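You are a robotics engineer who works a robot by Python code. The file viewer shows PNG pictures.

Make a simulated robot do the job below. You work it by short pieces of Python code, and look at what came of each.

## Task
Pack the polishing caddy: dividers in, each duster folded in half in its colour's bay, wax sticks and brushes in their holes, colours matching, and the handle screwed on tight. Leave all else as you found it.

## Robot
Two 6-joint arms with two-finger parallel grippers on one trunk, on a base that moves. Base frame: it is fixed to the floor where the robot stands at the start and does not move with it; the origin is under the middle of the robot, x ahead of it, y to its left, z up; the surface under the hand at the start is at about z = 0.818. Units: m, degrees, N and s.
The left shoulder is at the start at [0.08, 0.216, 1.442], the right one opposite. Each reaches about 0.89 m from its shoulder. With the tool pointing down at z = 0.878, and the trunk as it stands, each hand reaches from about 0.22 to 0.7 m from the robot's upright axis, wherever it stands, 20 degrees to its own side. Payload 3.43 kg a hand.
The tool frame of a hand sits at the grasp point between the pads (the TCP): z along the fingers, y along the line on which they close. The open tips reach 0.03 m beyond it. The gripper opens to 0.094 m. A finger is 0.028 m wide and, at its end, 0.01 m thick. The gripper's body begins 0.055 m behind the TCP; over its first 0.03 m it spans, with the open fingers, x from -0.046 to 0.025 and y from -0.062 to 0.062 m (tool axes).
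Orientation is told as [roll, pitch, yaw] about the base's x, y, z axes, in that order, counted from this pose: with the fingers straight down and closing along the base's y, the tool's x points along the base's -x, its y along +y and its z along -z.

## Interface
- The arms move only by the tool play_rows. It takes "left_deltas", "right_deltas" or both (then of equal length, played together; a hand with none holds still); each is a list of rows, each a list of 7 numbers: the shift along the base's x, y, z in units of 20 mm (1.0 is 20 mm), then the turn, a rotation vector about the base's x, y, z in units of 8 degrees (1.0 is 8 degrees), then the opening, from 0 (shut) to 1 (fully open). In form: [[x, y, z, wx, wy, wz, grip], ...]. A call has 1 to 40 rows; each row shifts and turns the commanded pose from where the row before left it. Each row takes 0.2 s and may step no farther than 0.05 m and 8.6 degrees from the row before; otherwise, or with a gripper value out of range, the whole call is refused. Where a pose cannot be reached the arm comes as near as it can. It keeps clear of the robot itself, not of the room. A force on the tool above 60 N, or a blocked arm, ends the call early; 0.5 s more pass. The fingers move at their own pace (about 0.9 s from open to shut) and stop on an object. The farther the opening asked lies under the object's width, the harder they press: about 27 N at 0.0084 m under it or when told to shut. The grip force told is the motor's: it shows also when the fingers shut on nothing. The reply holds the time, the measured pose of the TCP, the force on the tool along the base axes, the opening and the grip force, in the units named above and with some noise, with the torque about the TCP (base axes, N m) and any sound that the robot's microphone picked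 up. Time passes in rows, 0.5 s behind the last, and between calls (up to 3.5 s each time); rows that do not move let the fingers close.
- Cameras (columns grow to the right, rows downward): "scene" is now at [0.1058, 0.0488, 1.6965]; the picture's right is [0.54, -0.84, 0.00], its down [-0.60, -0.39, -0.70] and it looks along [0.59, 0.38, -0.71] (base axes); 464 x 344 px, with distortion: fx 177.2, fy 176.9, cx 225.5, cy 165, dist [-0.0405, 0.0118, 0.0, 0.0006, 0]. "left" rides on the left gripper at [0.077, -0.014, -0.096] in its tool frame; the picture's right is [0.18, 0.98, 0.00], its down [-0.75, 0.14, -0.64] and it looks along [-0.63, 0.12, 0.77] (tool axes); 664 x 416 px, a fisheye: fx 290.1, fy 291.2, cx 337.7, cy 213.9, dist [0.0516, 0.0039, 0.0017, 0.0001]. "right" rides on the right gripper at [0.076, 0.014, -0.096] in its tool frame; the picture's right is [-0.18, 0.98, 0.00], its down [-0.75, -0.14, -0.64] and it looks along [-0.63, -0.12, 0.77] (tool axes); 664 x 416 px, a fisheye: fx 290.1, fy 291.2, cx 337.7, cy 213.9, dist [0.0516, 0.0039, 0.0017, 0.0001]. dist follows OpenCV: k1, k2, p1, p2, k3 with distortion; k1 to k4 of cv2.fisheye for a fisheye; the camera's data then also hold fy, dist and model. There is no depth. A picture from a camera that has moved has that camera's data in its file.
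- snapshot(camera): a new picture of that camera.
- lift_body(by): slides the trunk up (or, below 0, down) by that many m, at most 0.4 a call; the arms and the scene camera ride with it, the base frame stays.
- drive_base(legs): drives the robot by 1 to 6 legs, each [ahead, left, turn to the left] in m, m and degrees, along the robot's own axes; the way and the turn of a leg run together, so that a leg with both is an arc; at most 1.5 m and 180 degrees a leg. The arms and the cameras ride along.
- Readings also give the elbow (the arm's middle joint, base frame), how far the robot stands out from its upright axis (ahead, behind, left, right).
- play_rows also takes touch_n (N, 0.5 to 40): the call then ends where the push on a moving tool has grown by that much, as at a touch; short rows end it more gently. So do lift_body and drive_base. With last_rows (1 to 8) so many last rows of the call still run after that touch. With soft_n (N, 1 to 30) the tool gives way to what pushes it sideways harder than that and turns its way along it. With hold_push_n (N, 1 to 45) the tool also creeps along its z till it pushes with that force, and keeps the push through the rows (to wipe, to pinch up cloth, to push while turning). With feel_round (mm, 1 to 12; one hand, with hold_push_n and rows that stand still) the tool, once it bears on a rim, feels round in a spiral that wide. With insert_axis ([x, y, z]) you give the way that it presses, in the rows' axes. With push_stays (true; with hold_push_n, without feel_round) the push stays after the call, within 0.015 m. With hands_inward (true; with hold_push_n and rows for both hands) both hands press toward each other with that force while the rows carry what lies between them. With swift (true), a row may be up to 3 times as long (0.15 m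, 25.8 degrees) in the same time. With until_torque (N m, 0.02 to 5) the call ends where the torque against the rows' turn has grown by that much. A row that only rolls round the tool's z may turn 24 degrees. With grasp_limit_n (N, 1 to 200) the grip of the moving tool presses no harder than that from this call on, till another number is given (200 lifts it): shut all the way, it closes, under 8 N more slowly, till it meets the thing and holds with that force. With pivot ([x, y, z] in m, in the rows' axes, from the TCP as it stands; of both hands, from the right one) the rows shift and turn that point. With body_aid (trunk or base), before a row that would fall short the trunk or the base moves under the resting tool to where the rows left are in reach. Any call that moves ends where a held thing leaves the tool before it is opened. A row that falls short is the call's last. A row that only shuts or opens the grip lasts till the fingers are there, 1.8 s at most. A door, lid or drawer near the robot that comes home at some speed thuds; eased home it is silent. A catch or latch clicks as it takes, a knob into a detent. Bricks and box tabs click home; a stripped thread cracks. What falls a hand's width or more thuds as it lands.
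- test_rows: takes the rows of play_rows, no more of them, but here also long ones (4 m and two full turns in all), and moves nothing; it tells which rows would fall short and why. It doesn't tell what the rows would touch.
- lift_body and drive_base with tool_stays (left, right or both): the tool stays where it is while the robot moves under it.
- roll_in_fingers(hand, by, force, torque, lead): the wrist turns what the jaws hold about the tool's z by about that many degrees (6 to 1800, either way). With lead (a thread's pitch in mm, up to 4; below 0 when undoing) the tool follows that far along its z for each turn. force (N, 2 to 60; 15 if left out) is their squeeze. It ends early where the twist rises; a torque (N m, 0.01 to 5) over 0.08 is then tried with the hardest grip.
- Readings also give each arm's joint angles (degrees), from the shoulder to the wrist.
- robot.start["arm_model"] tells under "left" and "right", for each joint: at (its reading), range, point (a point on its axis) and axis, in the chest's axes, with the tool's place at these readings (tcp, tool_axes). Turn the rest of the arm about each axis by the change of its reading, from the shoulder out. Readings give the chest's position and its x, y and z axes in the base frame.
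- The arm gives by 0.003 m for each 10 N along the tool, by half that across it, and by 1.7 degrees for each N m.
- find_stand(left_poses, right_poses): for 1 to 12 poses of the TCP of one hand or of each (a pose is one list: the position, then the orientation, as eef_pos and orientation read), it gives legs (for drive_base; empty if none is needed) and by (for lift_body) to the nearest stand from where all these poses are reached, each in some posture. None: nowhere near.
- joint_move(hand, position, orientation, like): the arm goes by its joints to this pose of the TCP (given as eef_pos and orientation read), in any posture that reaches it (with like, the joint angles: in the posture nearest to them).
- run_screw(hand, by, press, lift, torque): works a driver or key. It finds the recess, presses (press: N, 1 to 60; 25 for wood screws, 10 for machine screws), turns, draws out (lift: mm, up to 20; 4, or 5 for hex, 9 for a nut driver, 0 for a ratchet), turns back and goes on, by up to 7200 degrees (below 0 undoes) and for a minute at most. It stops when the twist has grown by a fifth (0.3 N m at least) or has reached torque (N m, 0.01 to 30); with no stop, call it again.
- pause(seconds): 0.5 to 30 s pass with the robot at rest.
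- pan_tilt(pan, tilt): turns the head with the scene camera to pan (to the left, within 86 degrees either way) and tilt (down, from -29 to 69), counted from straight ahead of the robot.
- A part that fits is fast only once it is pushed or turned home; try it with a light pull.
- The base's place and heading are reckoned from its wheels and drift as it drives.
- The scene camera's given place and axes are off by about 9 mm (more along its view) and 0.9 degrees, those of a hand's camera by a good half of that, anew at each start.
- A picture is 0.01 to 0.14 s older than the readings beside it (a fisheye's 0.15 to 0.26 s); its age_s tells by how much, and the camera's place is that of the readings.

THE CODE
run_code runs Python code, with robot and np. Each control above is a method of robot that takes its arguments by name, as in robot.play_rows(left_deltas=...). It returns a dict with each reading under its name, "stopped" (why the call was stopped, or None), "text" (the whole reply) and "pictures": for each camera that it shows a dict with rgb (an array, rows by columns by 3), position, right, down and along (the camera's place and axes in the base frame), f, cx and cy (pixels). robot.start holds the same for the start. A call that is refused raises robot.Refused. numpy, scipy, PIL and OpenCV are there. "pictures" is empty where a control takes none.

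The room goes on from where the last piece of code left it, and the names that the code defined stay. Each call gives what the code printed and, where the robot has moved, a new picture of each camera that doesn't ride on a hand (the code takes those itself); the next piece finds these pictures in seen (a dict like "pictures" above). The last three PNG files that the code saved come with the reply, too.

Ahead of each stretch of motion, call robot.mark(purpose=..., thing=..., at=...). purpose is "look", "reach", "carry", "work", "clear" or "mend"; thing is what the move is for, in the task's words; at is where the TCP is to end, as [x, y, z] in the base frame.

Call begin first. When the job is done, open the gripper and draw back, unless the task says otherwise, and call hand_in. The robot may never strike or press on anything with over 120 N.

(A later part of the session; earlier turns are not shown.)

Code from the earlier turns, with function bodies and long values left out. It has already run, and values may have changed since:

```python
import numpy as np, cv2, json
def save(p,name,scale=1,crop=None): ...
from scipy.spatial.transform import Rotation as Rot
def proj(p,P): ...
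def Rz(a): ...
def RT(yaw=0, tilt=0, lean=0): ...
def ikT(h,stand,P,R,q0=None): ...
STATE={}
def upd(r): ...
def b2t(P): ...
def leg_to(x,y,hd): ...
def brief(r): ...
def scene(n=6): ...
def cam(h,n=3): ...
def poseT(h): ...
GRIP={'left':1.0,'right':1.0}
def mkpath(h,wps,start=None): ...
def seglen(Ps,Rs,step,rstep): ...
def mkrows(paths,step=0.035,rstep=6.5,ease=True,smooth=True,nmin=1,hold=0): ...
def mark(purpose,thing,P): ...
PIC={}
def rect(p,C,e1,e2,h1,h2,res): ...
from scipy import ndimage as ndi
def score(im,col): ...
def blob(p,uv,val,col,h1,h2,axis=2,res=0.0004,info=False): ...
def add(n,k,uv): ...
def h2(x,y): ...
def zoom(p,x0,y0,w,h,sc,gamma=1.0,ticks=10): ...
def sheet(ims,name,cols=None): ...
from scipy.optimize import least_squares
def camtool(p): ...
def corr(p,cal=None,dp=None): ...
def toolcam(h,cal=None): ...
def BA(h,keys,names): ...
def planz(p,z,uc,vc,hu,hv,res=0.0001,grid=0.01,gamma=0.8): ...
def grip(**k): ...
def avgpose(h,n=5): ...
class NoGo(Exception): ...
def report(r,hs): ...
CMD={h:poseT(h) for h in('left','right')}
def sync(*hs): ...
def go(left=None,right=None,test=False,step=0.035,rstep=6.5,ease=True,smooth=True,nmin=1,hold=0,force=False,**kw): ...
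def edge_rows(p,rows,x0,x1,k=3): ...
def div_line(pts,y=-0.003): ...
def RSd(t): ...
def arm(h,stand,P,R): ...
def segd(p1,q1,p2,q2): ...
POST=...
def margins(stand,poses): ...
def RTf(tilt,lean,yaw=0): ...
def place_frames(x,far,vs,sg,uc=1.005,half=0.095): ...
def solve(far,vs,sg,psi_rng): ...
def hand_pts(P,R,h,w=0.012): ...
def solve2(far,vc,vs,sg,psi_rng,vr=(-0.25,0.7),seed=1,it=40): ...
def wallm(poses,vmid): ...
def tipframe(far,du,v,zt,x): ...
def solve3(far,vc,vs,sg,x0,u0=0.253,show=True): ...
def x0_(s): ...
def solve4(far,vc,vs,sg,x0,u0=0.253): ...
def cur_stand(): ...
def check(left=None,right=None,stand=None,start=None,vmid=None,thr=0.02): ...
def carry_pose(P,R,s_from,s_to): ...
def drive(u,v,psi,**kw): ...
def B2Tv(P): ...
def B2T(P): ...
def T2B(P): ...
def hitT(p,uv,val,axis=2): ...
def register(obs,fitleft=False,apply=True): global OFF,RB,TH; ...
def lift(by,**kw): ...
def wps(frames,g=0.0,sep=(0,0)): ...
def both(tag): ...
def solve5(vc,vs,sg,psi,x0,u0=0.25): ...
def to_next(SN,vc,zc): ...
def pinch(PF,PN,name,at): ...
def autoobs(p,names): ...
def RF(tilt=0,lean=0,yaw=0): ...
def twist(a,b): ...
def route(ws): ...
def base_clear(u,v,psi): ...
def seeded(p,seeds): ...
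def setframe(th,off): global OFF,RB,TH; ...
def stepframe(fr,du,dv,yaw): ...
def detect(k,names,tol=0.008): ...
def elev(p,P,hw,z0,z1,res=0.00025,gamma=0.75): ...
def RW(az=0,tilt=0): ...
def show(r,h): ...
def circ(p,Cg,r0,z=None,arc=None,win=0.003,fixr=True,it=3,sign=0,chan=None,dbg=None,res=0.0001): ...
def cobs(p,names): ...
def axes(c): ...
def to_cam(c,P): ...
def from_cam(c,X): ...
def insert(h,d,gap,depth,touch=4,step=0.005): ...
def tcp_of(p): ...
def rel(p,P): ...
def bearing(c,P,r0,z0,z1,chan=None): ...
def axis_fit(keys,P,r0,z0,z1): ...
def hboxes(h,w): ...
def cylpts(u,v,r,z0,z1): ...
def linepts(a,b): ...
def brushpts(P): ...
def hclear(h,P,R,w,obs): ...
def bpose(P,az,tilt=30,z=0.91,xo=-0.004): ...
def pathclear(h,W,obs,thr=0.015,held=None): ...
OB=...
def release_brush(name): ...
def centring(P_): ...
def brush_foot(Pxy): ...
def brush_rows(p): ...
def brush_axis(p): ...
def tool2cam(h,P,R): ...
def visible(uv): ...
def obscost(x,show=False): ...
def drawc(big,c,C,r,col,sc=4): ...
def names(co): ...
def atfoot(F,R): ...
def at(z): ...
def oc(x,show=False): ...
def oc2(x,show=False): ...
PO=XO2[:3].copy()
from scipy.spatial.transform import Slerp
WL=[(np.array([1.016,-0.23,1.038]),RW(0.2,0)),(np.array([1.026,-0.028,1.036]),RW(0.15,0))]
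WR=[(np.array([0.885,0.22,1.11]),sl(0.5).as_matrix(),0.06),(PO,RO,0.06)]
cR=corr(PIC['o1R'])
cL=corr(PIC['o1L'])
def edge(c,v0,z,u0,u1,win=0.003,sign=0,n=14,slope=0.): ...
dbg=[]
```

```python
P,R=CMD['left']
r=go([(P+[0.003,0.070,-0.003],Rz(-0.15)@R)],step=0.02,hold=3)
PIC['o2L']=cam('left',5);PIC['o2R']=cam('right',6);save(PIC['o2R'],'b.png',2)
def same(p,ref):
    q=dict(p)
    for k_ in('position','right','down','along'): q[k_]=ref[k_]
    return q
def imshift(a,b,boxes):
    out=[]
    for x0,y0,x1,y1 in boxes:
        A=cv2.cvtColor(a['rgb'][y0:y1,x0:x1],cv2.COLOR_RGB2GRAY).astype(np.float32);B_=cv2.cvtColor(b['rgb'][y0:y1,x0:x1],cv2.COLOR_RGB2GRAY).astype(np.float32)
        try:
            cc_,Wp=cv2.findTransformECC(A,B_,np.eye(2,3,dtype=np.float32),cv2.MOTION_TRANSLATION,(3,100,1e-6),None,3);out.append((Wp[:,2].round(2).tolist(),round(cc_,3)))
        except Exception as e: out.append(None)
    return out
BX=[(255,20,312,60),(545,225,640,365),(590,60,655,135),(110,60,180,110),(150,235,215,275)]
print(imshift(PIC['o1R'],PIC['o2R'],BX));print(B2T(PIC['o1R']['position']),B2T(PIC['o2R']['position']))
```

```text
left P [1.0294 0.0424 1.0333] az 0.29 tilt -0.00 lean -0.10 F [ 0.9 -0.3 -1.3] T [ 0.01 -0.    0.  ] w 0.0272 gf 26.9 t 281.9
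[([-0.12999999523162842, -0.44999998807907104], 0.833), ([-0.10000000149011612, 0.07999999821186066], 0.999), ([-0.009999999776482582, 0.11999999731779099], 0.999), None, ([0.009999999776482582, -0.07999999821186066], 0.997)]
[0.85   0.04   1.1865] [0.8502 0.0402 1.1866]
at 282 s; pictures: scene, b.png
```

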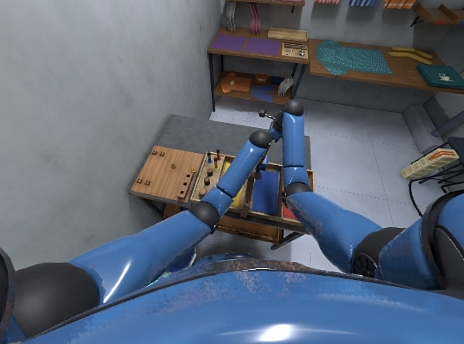

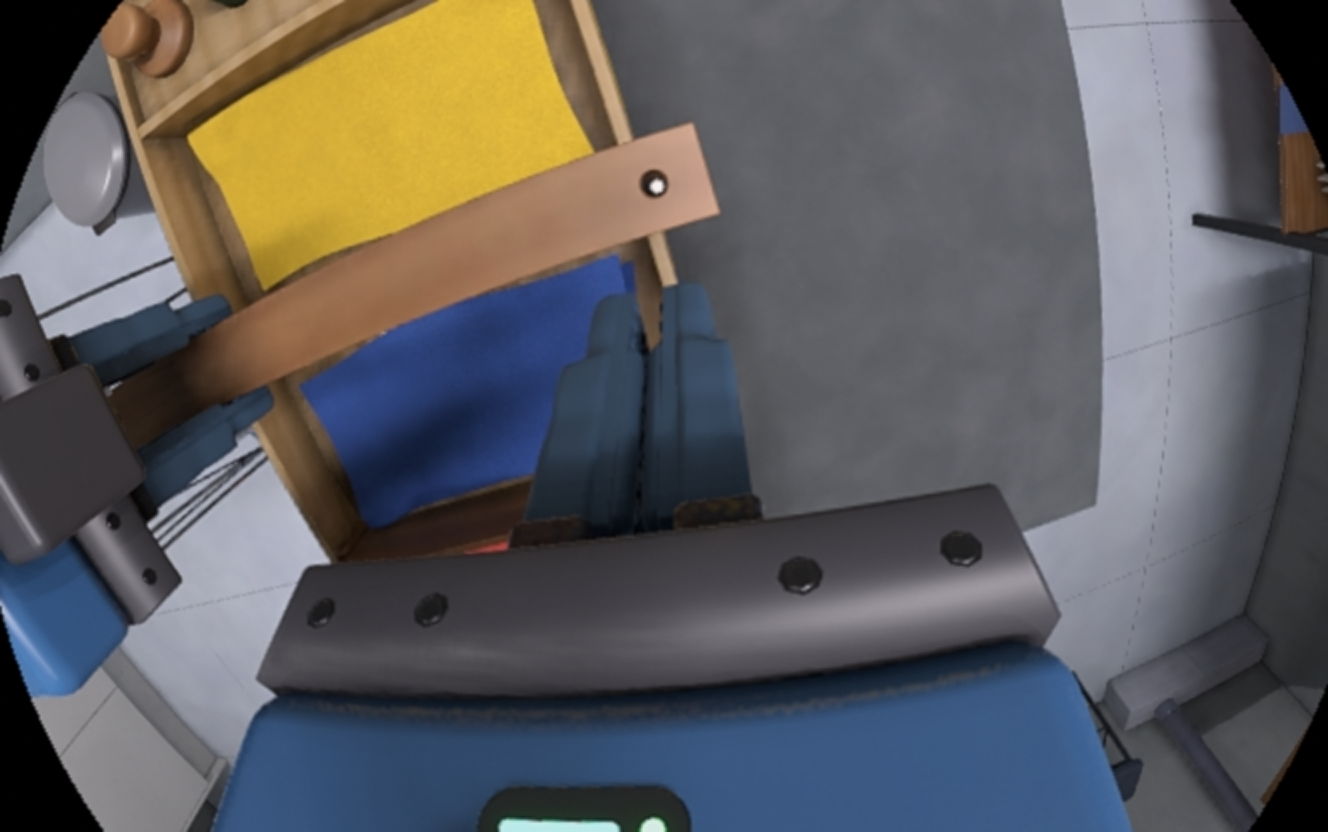

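```python
c2=corr(same(PIC['o2R'],PIC['o1R']));dbg=[]
def barmeas(c2,zb,dbg=None):
    hole=circ(c2,[0.851,0.043,zb],0.0038,win=0.0012,fixr=False,sign=1,dbg=dbg);print('hole',hole)
    a_=edge(c2,0.0575,zb,0.865,0.99,0.002);b_=edge(c2,0.0297,zb,0.865,0.99,0.002);print(a_,b_,sep='\n')
    vc=(a_[0]+b_[0])/2;yw=(a_[1]+b_[1])/2;print('width %.4f yaw %.3f  v near %.4f v far %.4f'%(a_[0]-b_[0],yw,vc+np.radians(yw)*(0.8504-1.007),vc+np.radians(yw)*(1.1704-1.007)))
barmeas(c2,1.0145,dbg)
print('stud',circ(c2,[0.8504,0.0438,0.992],0.002,win=0.0008,fixr=False,sign=-1,dbg=dbg))
sheet(dbg,'a.png')
```

```text
hole (array([0.8505, 0.0426, 1.0145]), 0.00409, 72, 72)
(np.float64(0.05683), np.float64(0.231), array([ 0. ,  0. ,  0.1,  0.1,  0. , -0.2, -0.1, -0.1, -0.1, -0.8,  0.2,  0. , -0. ,  0.1]))
(np.float64(0.02898), np.float64(0.164), array([-0.7,  0. ,  0. ,  0. , -0. ,  0. , -0. ,  0.4,  1.1, -0.1, -0.3, -0.1,  0.1,  0.1]))
width 0.0278 yaw 0.198  v near 0.0424 v far 0.0435
stud (array([0.8504, 0.0436, 0.992 ]), 0.00215, 72, 72)
at 282 s; pictures: a.png
```

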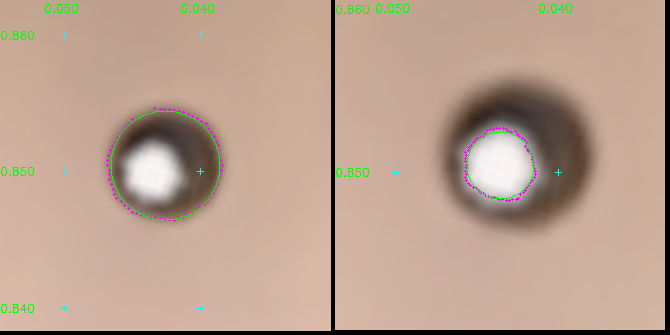

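```python
P,R=CMD['left']
r=go([(P+[-0.0001,0.00055,-0.004],Rz(-0.2)@R)],step=0.02,hold=2)
PIC['o3R']=cam('right',6);print(imshift(PIC['o1R'],PIC['o3R'],BX))
c2=corr(same(PIC['o3R'],PIC['o1R']));dbg=[]
barmeas(c2,1.0105,dbg)
print('stud',circ(c2,[0.8504,0.0438,0.992],0.002,win=0.0008,fixr=False,sign=-1,dbg=dbg))
sheet(dbg,'a.png')
```

```text
left P [1.028  0.0428 1.0295] az -0.21 tilt -0.00 lean -0.10 F [ 0.5 -0.3 -1. ] T [ 0.   -0.02  0.02] w 0.0272 gf 27.1 t 282.6
[([0.550000011920929, 1.5800000429153442], 0.832), ([-0.05000000074505806, 0.07999999821186066], 1.0), ([0.019999999552965164, 0.07999999821186066], 1.0), None, ([0.009999999776482582, -0.03999999910593033], 0.997)]
hole (array([0.8498, 0.0442, 1.0105]), 0.00408, 72, 72)
(np.float64(0.05702), np.float64(-0.299), array([ 0. ,  0.1,  0.1,  0.1, -0. , -0.1, -0. , -0. , -0.1, -0.1, -0. ,  0.1,  0. ,  0.2]))
(np.float64(0.0295), np.float64(0.209), array([-1.7, -0.2,  0.2,  0.2, -0. , -0.1,  0.1,  0.8,  1.6, -0.8, -0.5, -0.3,  0. ,  0.2]))
width 0.0275 yaw -0.045  v near 0.0434 v far 0.0431
stud (array([0.8503, 0.0434, 0.992 ]), 0.00223, 72, 72)
at 283 s; pictures: scene, a.png
```

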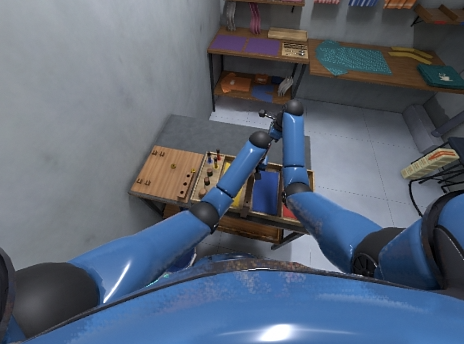

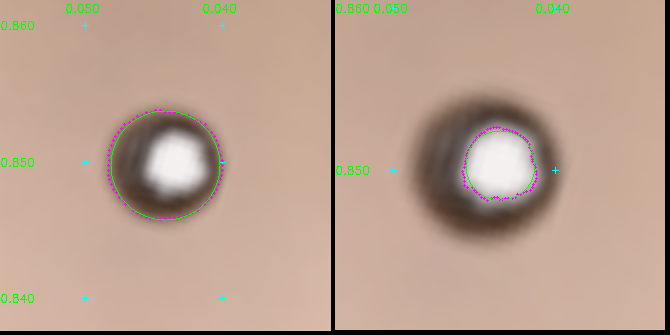

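```python
P,R=CMD['left']
r=go([(P+[0.0003,0.0001,-0.002],Rz(0.15)@R),(P+[0.0003,0.0001,-0.009],Rz(0.15)@R)],step=0.003,ease=False,smooth=False,touch_n=2.5,hold=1)
PIC['o4R']=cam('right',6);PIC['o4L']=cam('left',4);print(imshift(PIC['o1R'],PIC['o4R'],BX))
c2=corr(same(PIC['o4R'],PIC['o1R']));dbg=[]
barmeas(c2,1.0015,dbg)
print('stud',circ(c2,[0.8504,0.0438,0.992],0.002,win=0.0008,fixr=False,sign=-1,dbg=dbg))
sheet(dbg+[zoom(PIC['o2L'],260,150,140,150,3),zoom(PIC['o4L'],260,150,140,150,3)],'a.png',2)
```

```text
left P [1.0293 0.044  1.0205] az -0.21 tilt -0.00 lean -0.10 F [ 0.6 -0.5 -1.1] T [-0.01 -0.02  0.  ] w 0.0272 gf 27.0 t 284.0
[([0.3799999952316284, 1.0299999713897705], 0.793), ([-0.05999999865889549, 0.09000000357627869], 1.0), ([-0.019999999552965164, 0.09000000357627869], 1.0), None, ([-0.03999999910593033, -0.12999999523162842], 0.997)]
hole (array([0.8503, 0.0443, 1.0015]), 0.00407, 72, 72)
(np.float64(0.05722), np.float64(-0.281), array([-0. ,  0.1,  0.1,  0.1, -0. , -0.1, -0.1, -0.1, -0. , -0.1, -1. ,  0.1,  0.1,  0.1]))
(np.float64(0.03018), np.float64(0.997), array([-2.9, -0.8, -0.1,  0.2,  0. , -0.1,  0.1,  0.8,  1.3, -1. , -0.9, -0.4, -0. ,  0.4]))
width 0.0270 yaw 0.358  v near 0.0427 v far 0.0447
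stud (array([0.8503, 0.0435, 0.992 ]), 0.00223, 72, 72)
at 284 s; pictures: scene, a.png
```

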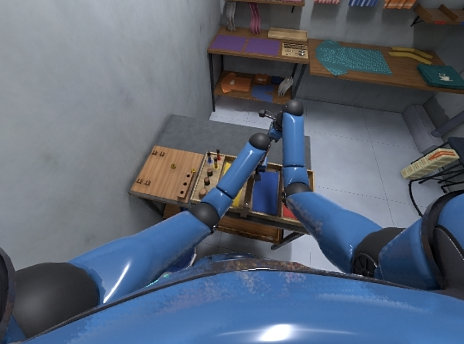

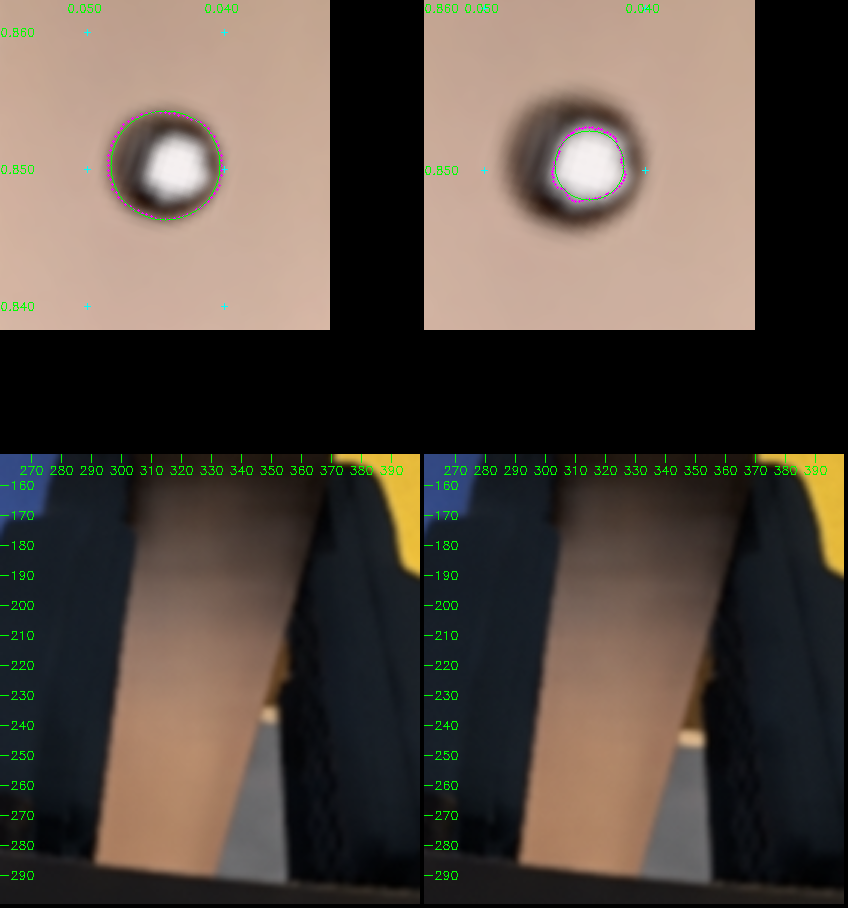

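```python
P,R=CMD['left']
r=go([(P+[0,-0.0002,-0.024],R)],step=0.004,ease=False,smooth=False,touch_n=3)
PIC['o5R']=cam('right',6);PIC['o5L']=cam('left',4);save(PIC['o5R'],'b.png',2)
c2=corr(same(PIC['o5R'],PIC['o1R']));dbg=[]
barmeas(c2,0.9815,dbg)
sheet(dbg+[zoom(PIC['o5L'],260,150,140,150,3)],'a.png',2)
```

```text
left P [1.0292 0.0431 1.0014] az -0.21 tilt 0.10 lean -0.10 F [-1.5 -1.2  0.4] T [-0.04 -0.19  0.01] w 0.0272 gf 26.6 t 286.0
   ! stopped in row 7 (left hand) : the force on the tool changed by as much as was asked; the commanded pose now lies on the row's line, as far along as the tool got
hole (array([0.8506, 0.0444, 0.9815]), 0.00439, 72, 72)
(np.float64(0.05774), np.float64(-0.208), array([-0.1,  0.1,  0. ,  0.1,  0.1,  0. , -0.1, -0. , -0.2, -0.2, -0.9, -1.6,  0.1,  0.3]))
(np.float64(0.02994), np.float64(-0.517), array([ 0.6,  3.4, -0. , -0.1,  3.2,  3.1,  3. ,  2.9,  2.8, -0.3, -0. , -0.3,  0.1,  0.1]))
width 0.0278 yaw -0.362  v near 0.0448 v far 0.0428
at 286 s; pictures: scene, b.png, a.png
```

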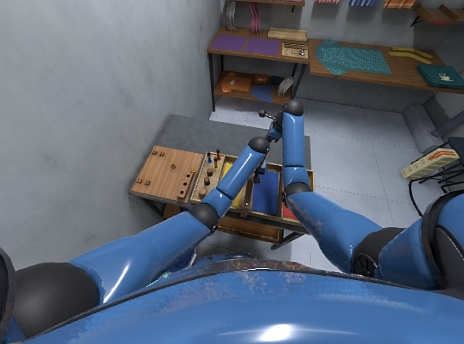

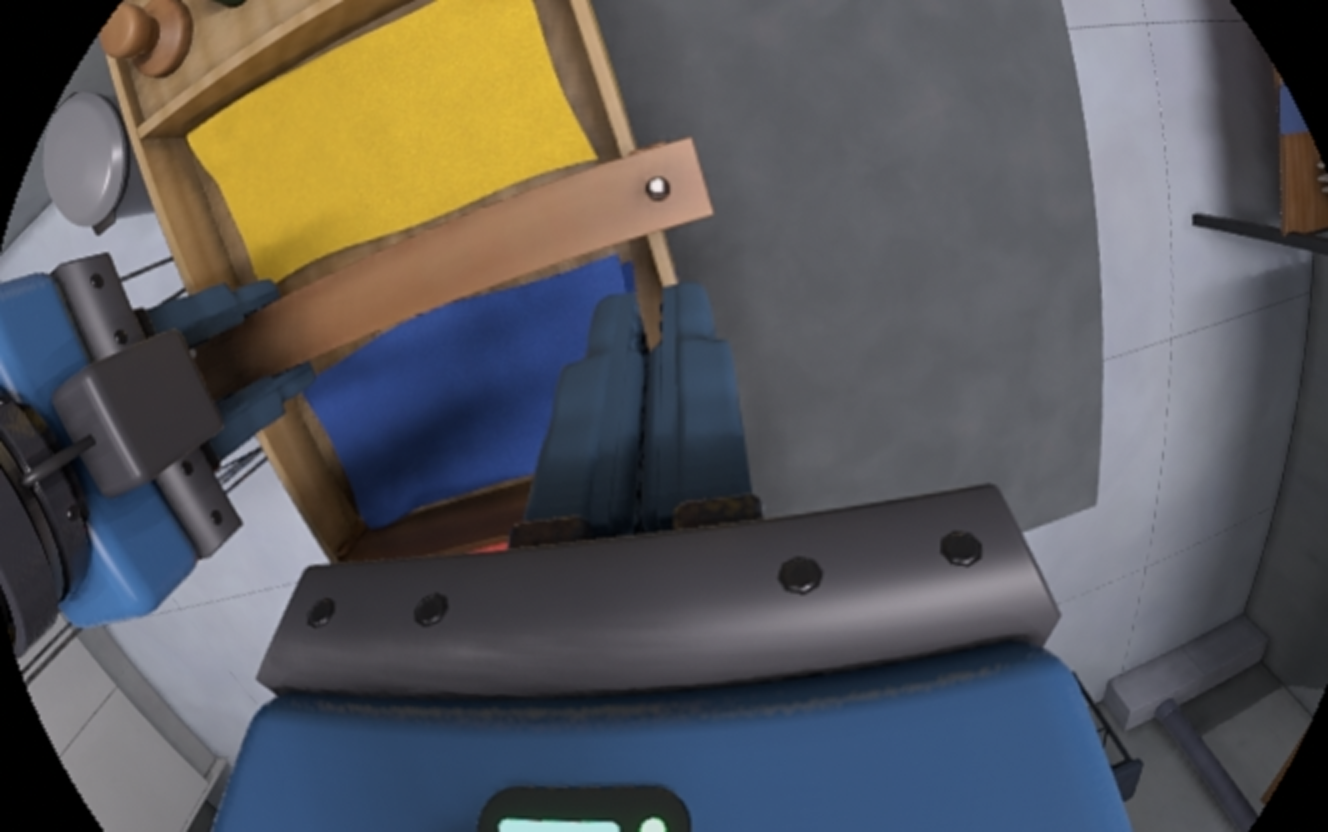

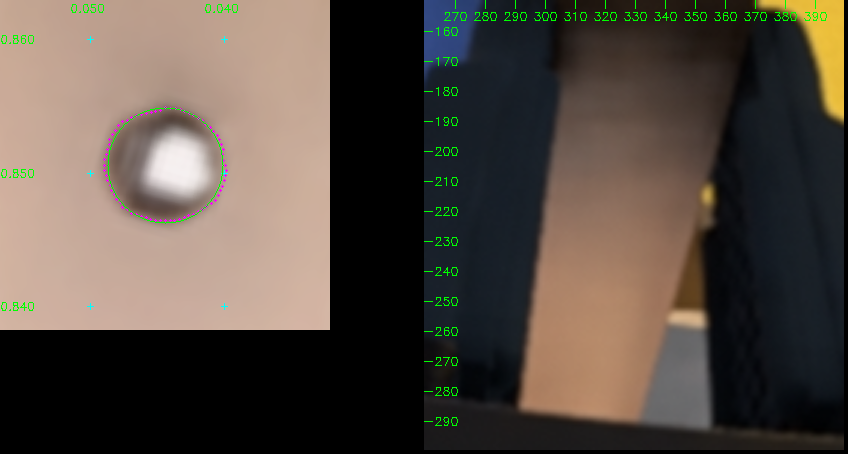

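```python
POST.append((np.array([0.835,0.044,0.974]),np.array([1.185,0.044,0.974]),0.016))
OB['bar']=np.r_[np.array([[u_,v_,z_] for u_ in np.arange(0.833,1.19,0.01) for v_ in(0.03,0.058) for z_ in(0.967,0.982)]),cylpts(0.85,0.044,0.003,0.982,0.993),cylpts(1.17,0.044,0.003,0.982,0.993)]
for k_ in('hd3','o1L','hd1'):
    cg=corr(PIC[k_])
    for nm,C_ in(('nut1',[0.979,-0.280,0.84]),('nut2',[0.977,-0.406,0.84])):
        if nm=='nut2' and k_=='hd1': continue
        print(k_,nm,circ(cg,C_,0.003,win=0.002,fixr=False,sign=1))
P,R=CMD['left'];GRIP['left']=0.43
R0_=CMD['right'][1];RN=RW(0,0);sl=Slerp([0,1],Rot.from_matrix(np.array([R0_,RN])))
ZN=1.466-1.217+0.886
WL=[(P+[0,0,0.034],R,0.43),(np.array([1.012,-0.06,1.052]),RW(0,2),0.43),(np.array([0.99,-0.26,1.085]),RW(0,6),0.43),(np.array([0.972,-0.385,1.122]),RW(0,3),0.43),(np.array([0.977,-0.406,ZN]),RN,0.43)]
WR=[(PO+[-0.003,0,0.006],R0_,0.06),(np.array([0.845,0.05,1.09]),sl(0.15).as_matrix(),0.12),(np.array([0.865,-0.10,1.11]),sl(0.55).as_matrix(),0.28),(np.array([0.94,-0.235,1.13]),sl(0.9).as_matrix(),0.43),(np.array([0.979,-0.280,ZN]),RN,0.43)]
check(WL,WR,thr=0.04);go(WL,WR,test=True);pathclear('left',WL,OB,0.03);pathclear('right',WR,OB,0.03)
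WL2=WL+[(np.array([0.977,-0.406,ZN-0.027]),RN,0.43)];WR2=WR+[(np.array([0.979,-0.280,ZN-0.027]),RN,0.43)];go(WL2,WR2,test=True)
print({k_:round(float(v_),3) for k_,v_ in margins(at(1.217),{'left':(np.array([0.977,-0.406,0.859]),RN),'right':(np.array([0.979,-0.280,0.859]),RN)}).items() if v_<0.08})
print(hclear('right',np.array([0.979,-0.280,0.859]),RN,0.04,OB),hclear('left',np.array([0.977,-0.406,0.859]),RN,0.04,OB))
GRIP['left']=0.0
```

```text
hd3 nut1 (array([ 0.9789, -0.2792,  0.84  ]), 0.00285, 53, 72)
hd3 nut2 (array([ 0.9773, -0.403 ,  0.84  ]), 0.00298, 69, 72)
o1L nut1 (array([ 0.9806, -0.2807,  0.84  ]), 0.00224, 52, 72)
o1L nut2 (array([ 0.9786, -0.4051,  0.84  ]), 0.00261, 58, 72)
hd1 nut1 (array([ 0.9792, -0.2787,  0.84  ]), 0.00281, 59, 72)
   margins {'lj6': (-0.001, 39), 'lpost': (-0.024, 0), 'ltorso': (0.021, 0), 'rreach': (0.007, 39), 'rj6': (0.025, 4), 'rtorso': (0.033, 39), 'arms': (0.026, 39)}
18 rows: every row is in reach
   clear {'bar': (0.0053, 0)}
   clear {}
19 rows: every row is in reach
{'lreach': 0.06, 'lj6': 0.014, 'ltorso': 0.038, 'rreach': 0.002, 'rpost': 0.062, 'rtorso': 0.033, 'arms': 0.026}
{'rim': 0.021, 'divB': 0.2766, 'posts': 0.2735, 'w1': 0.0449, 'w2': 0.0609, 'big': 0.0953, 'rack': 0.008, 'Y': 0.0693, 'B': 0.0304, 'R': 0.0801, 'nut2': 0.0762, 'nut1': 0.0057, 'bar': 0.263} {'rim': 0.1414, 'divB': 0.4024, 'posts': 0.395, 'w1': 0.1695, 'w2': 0.1762, 'big': 0.1865, 'rack': 0.0677, 'Y': 0.1953, 'B': 0.1524, 'R': 0.1982, 'nut2': 0.0055, 'nut1': 0.076, 'bar': 0.3887}
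at 286 s; pictures: scene
```

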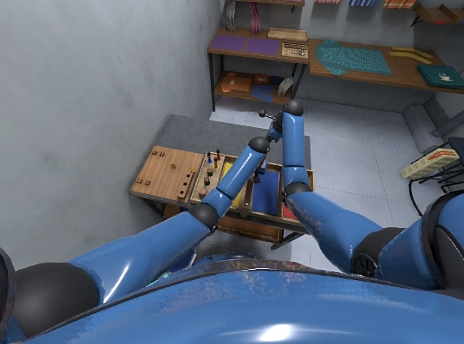

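```python
mark('clear','handle',WL[0][0]);r=grip(left=0.43)
mark('reach','brass nuts for the handle',[0.977,-0.405,0.861])
WL[-1]=(np.array([0.977,-0.405,ZN]),RN,0.43)
r=go(WL,WR,step=0.034)
PIC['n0L']=cam('left');PIC['n0R']=cam('right');save(PIC['n0L'],'a.png',1.5);save(PIC['n0R'],'b.png',1.5)
print(STATE['chest position'],STATE['right_joint angles'],STATE['left_joint angles'],B2T(STATE['right_elbow']))
```

```text
left P [ 0.9766 -0.4062  1.1354] az 0.19 tilt -0.10 lean 0.00 F [ 0.  -0.7 -0.6] T [ 0.02 -0.02  0.01] w 0.0399 gf 0.1 t 291.7
right P [ 0.9781 -0.2806  1.1364] az -0.21 tilt 0.10 lean 0.00 F [ 0.3 -0.   0.4] T [-0.04 -0.01  0.01] w 0.0404 gf 0.0 t 291.7
[1.4007, 0.6386, 1.4662] [-32.5, 63.5, 0.0, 33.7, -0.1, -97.0, 50.7] [4.0, 47.5, 0.0, 65.6, 0.0, -113.1, -22.0] [ 1.1822 -0.0335  1.3394]
at 292 s; pictures: scene, a.png, b.png
```

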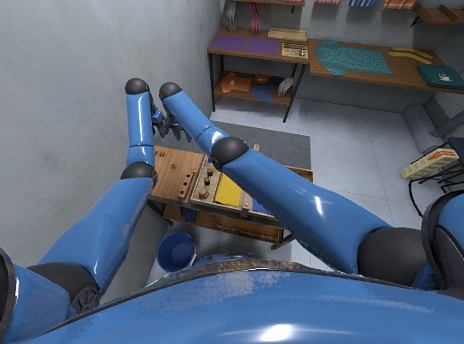

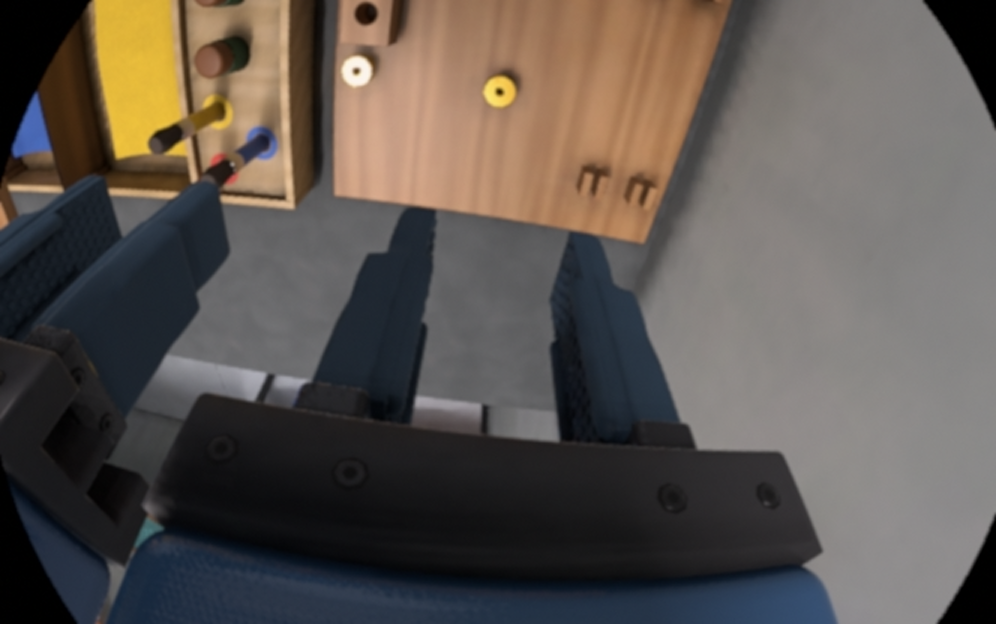

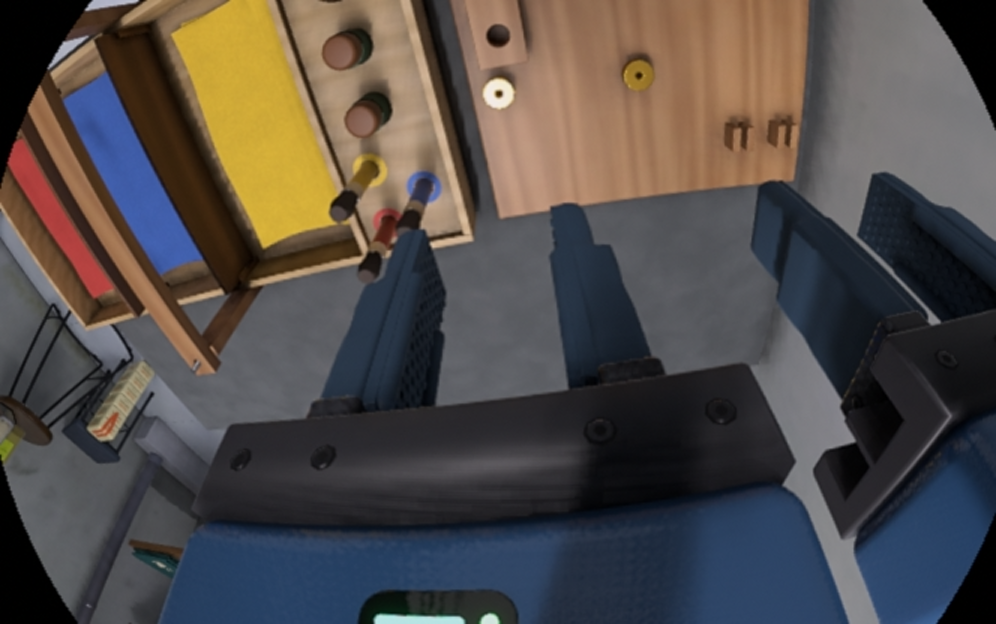

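```python
print(circ(corr(PIC['n0L']),[0.977,-0.405,0.84],0.014,fixr=False,arc=(80,280)),circ(corr(PIC['n0R']),[0.979,-0.280,0.84],0.014,fixr=False,arc=(80,280)))
r=lift(-0.248)
PIC['n1L']=cam('left',4);PIC['n1R']=cam('right',4);save(PIC['n1L'],'a.png',1.5);save(PIC['n1R'],'b.png',1.5)
dbg=[]
for h_,k_,C_ in(('left','n1L',[0.977,-0.405,0.84]),('right','n1R',[0.979,-0.280,0.84])):
    cg=corr(PIC[k_]);print(h_,tcp_of(PIC[k_]),circ(cg,C_,0.003,win=0.0025,fixr=False,sign=1,dbg=dbg),circ(cg,C_,0.014,fixr=False,arc=(80,280),dbg=dbg))
sheet(dbg,'c.png',4)
```

```text
(array([ 0.9766, -0.4027,  0.84  ]), 0.01338, 41, 51) (array([ 0.9802, -0.2792,  0.84  ]), 0.01324, 48, 51)
chest z 1.219 [ 0.9785 -0.4066  0.8882] [ 0.9779 -0.2811  0.8889] None
left [ 0.9768 -0.4047  0.8889] (array([ 0.9781, -0.4037,  0.84  ]), 0.00342, 72, 72) (array([ 0.9781, -0.4036,  0.84  ]), 0.01318, 49, 51)
right [ 0.9778 -0.2817  0.8882] (array([ 0.9813, -0.2806,  0.84  ]), 0.00353, 67, 72) (array([ 0.9811, -0.2806,  0.84  ]), 0.01298, 49, 51)
at 295 s; pictures: scene, a.png, b.png, c.png
```

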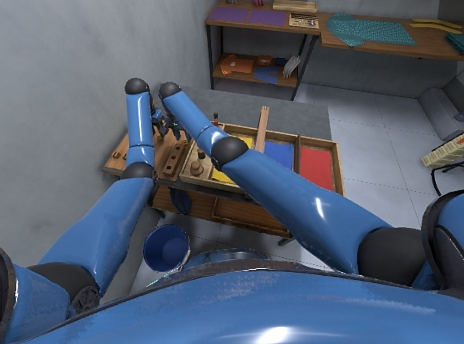

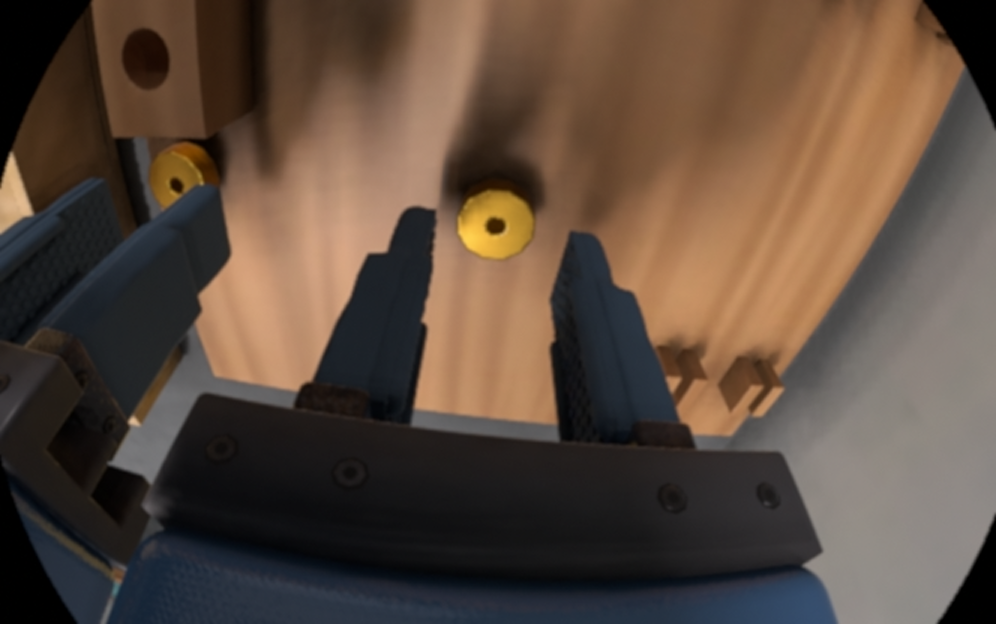

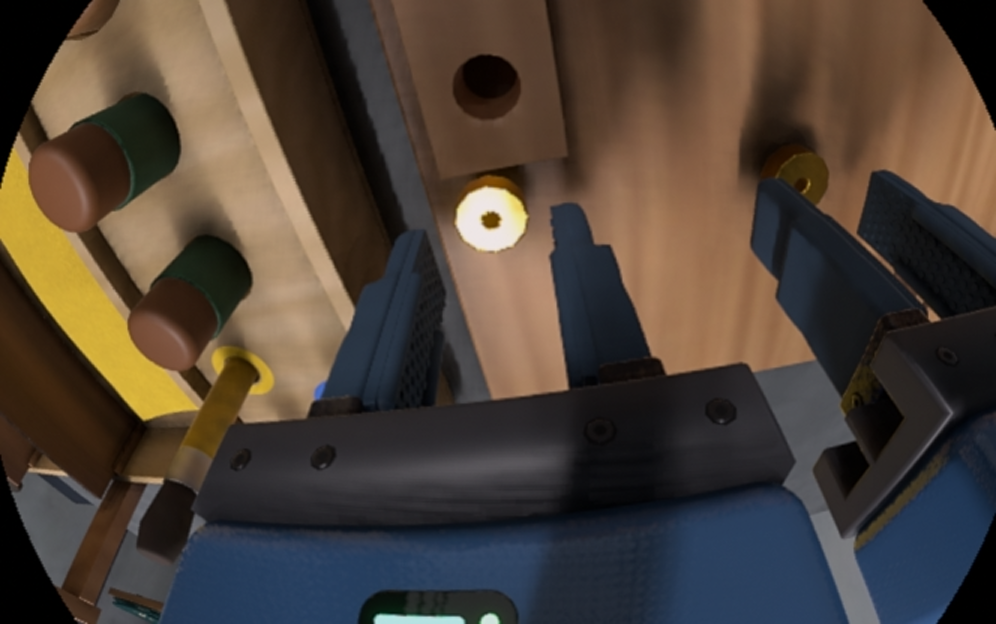

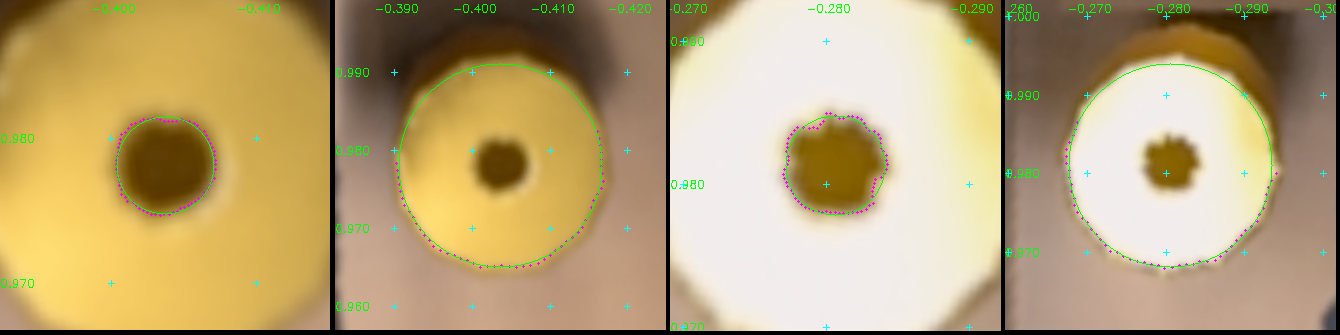

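```python
ims=[]
for k_,C_ in(('hd2',[0.979,-0.279,0]),('hd1',[0.979,-0.279,0]),('g4',[0.977,-0.404,0]),('n1L',[0.9795,-0.279,0]),('g2',[0.977,-0.406,0]),('n1R',[0.977,-0.405,0])):
    ims.append(elev(corr(PIC[k_]),C_,0.025,0.805,0.865,res=0.00015))
sheet(ims,'a.png',3)
ims=[]
for k_,w_ in(('n1L',0.040),('n1R',0.0404)):
    p_=PIC[k_];cg=corr(p_);h_=p_['hand'];Pt=tcp_of(p_);R=CMD[h_][1];im=cv2.resize(cg['rgb'],None,fx=5,fy=5,interpolation=cv2.INTER_CUBIC)
    for sy in(-1,1):
        for zz,col in((0.03,(0,255,0)),(0.034,(255,0,255)),(0.012,(0,255,255))):
            for xx in(-0.014,0.014):
                for yy in(w_/2,w_/2+0.01):
                    q=proj(cg,T2B((Pt+R@np.array([xx,sy*yy,zz]))[None]))[0];cv2.circle(im,(int((q[0]+.5)*5),int((q[1]+.5)*5)),3,col,-1)
    ims.append(im[600:1150,1150:2200])
sheet(ims,'b.png',1)
```

```text
at 295 s; pictures: a.png, b.png
```

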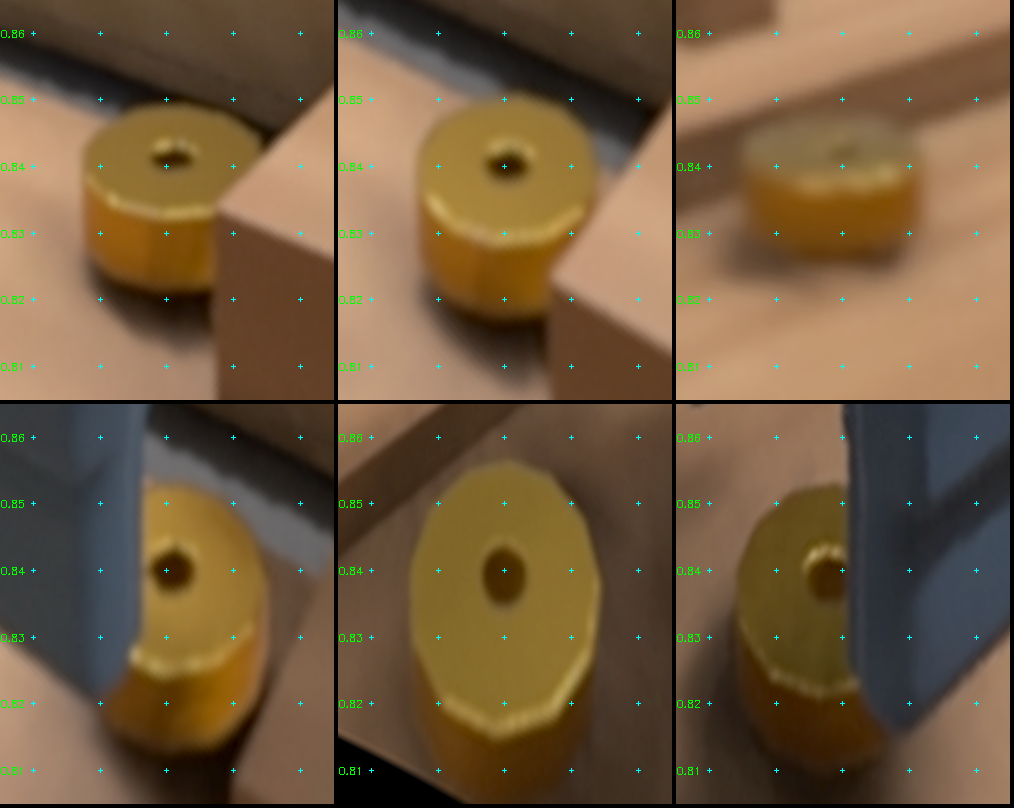

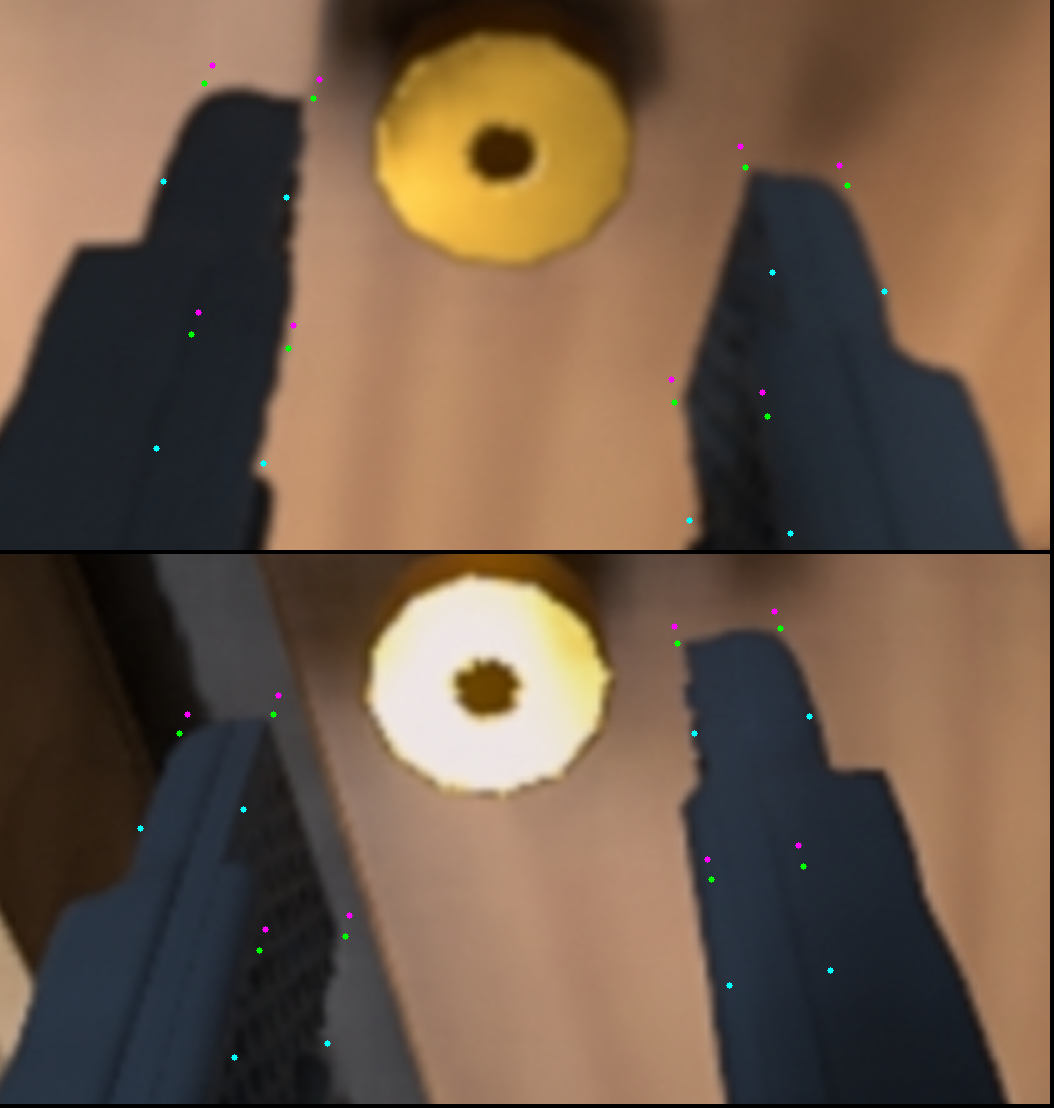

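```python
NL=circ(corr(PIC['n1L']),[0.978,-0.4037,0.838],0.003,win=0.002,fixr=False,sign=1)[0];NR=circ(corr(PIC['n1R']),[0.981,-0.2806,0.838],0.003,win=0.002,fixr=False,sign=1)[0]
PLn=rel(PIC['n1L'],[NL[0],NL[1],0.859]);PRn=rel(PIC['n1R'],[NR[0],NR[1],0.859]);print(NL,NR,PLn-CMD['left'][0],PRn-CMD['right'][0])
r=go([(PLn,CMD['left'][1],0.43)],[(PRn,CMD['right'][1],0.43)],step=0.009,touch_n=5)
PIC['n2L']=cam('left',4);PIC['n2R']=cam('right',4)
def intool(p,C): return (np.array(C)-tcp_of(p))@CMD[p['hand']][1]
for h_,k_,C_ in(('left','n2L',NL),('right','n2R',NR)):
    cg=corr(PIC[k_]);q=circ(cg,C_,0.003,win=0.0025,fixr=False,sign=1);print(h_,tcp_of(PIC[k_]),q,intool(PIC[k_],q[0]))
save(PIC['n2L'],'a.png',1.5);save(PIC['n2R'],'b.png',1.5)
```

```text
[ 0.9771 -0.4039  0.838 ] [ 0.9804 -0.2804  0.838 ] [ 0.0003  0.0008 -0.0299] [ 0.0025  0.0013 -0.0292]
left P [ 0.9786 -0.4051  0.8568] az 0.19 tilt -0.10 lean 0.00 F [-0.8 -0.3  2.5] T [ 0.   -0.02  0.  ] w 0.0399 gf 0.0 t 296.9
right P [ 0.9807 -0.2794  0.8576] az -0.21 tilt 0.10 lean 0.00 F [ 0. -1.  0.] T [0.01 0.01 0.01] w 0.0404 gf 0.1 t 296.9
left [ 0.9771 -0.4042  0.859 ] (array([ 0.9775, -0.4039,  0.838 ]), 0.00343, 68, 72) [ 0.0004 -0.0003  0.021 ]
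right [ 0.9792 -0.2798  0.8587] (array([ 0.9802, -0.2806,  0.838 ]), 0.0038, 64, 72) [0.001  0.0008 0.0207]
at 297 s; pictures: scene, a.png, b.png
```

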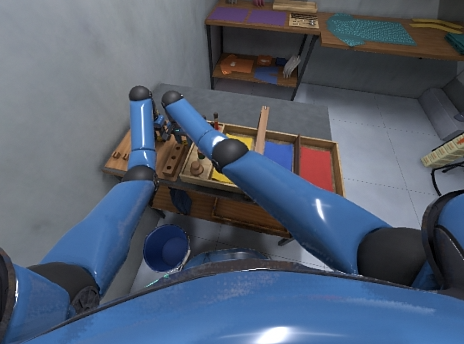

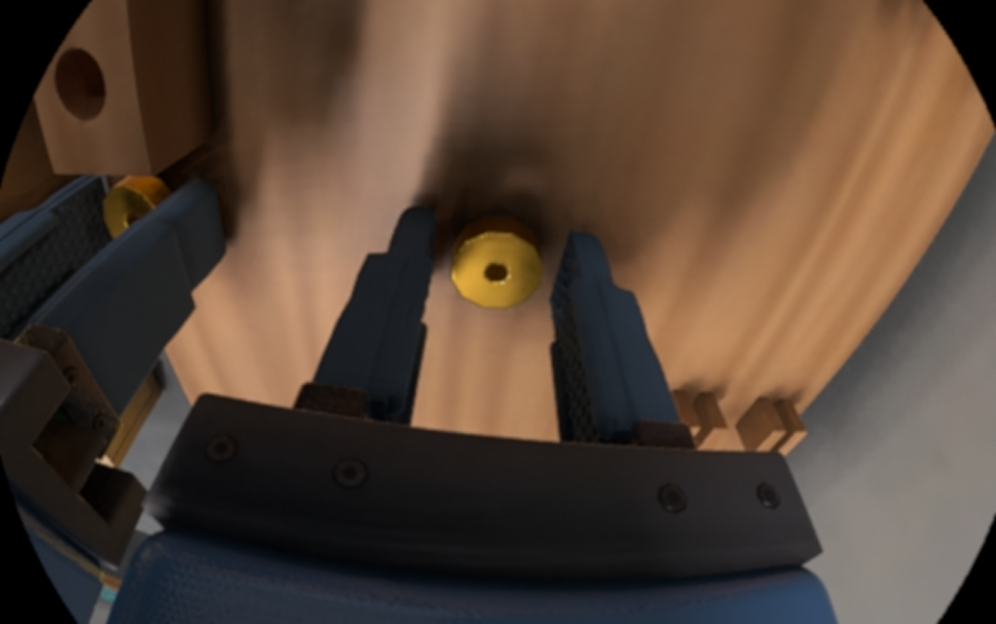

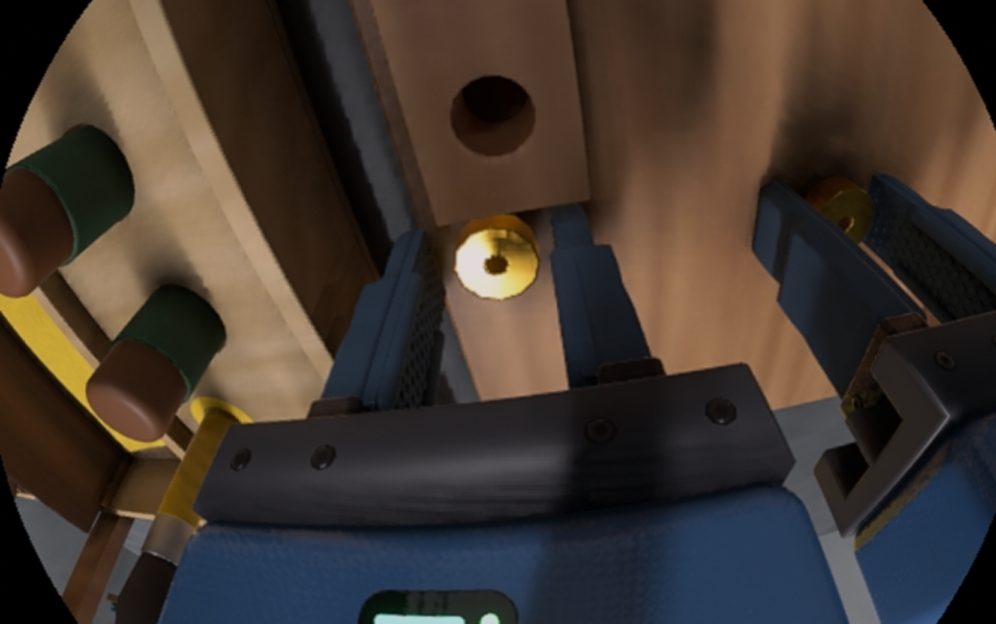

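```python
r=go([(CMD['left'][0]+[0.0007,0.0002,0.0025],CMD['left'][1],0.40)],[(CMD['right'][0]+[0.0014,-0.0005,0.002],CMD['right'][1],0.40)],step=0.009)
r=grip(left=0.0,right=0.0,grasp_limit_n=20);show(r,'left');show(r,'right')
PIC['n3L']=cam('left',5);PIC['n3R']=cam('right',5);dbg=[]
for h_,k_,C_ in(('left','n3L',NL),('right','n3R',NR)):
    cg=corr(PIC[k_]);q=circ(cg,C_,0.003,win=0.0025,fixr=False,sign=1);print(h_,tcp_of(PIC[k_]),q,intool(PIC[k_],q[0]))
    dbg.append(planz(cg,0.838,q[0][0],q[0][1],0.025,0.025,0.0001))
sheet(dbg,'a.png')
```

```text
left P [ 0.9779 -0.405   0.8595] az 0.19 tilt -0.20 lean -0.10 F [ 0.3 -1.5 -0.7] T [-0.02  0.01 -0.02] w 0.0372 gf 0.1 t 297.9
right P [ 0.983  -0.2809  0.8592] az -0.21 tilt 0.10 lean 0.00 F [-0.1  0.1 -0.5] T [-0.03  0.01 -0.01] w 0.0375 gf 0.2 t 297.9
left P [ 0.9778 -0.4041  0.8592] az 0.19 tilt -0.20 lean -0.10 F [-0.7  0.2  0. ] T [0.02 0.04 0.01] w 0.0264 gf 18.1 t 299.3
right P [ 0.9825 -0.2808  0.8592] az -0.21 tilt 0.10 lean 0.00 F [ 0.5 -0.2  0.5] T [ 0.02 -0.03 -0.02] w 0.0266 gf 16.8 t 299.3
left [ 0.9767 -0.403   0.8608] (array([ 0.9756, -0.4033,  0.838 ]), 0.00348, 72, 72) [-0.0011  0.0003  0.0228]
right [ 0.9804 -0.2804  0.8596] (array([ 0.9788, -0.2799,  0.838 ]), 0.00371, 64, 72) [-0.0015 -0.0005  0.0216]
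at 299 s; pictures: scene, a.png
```

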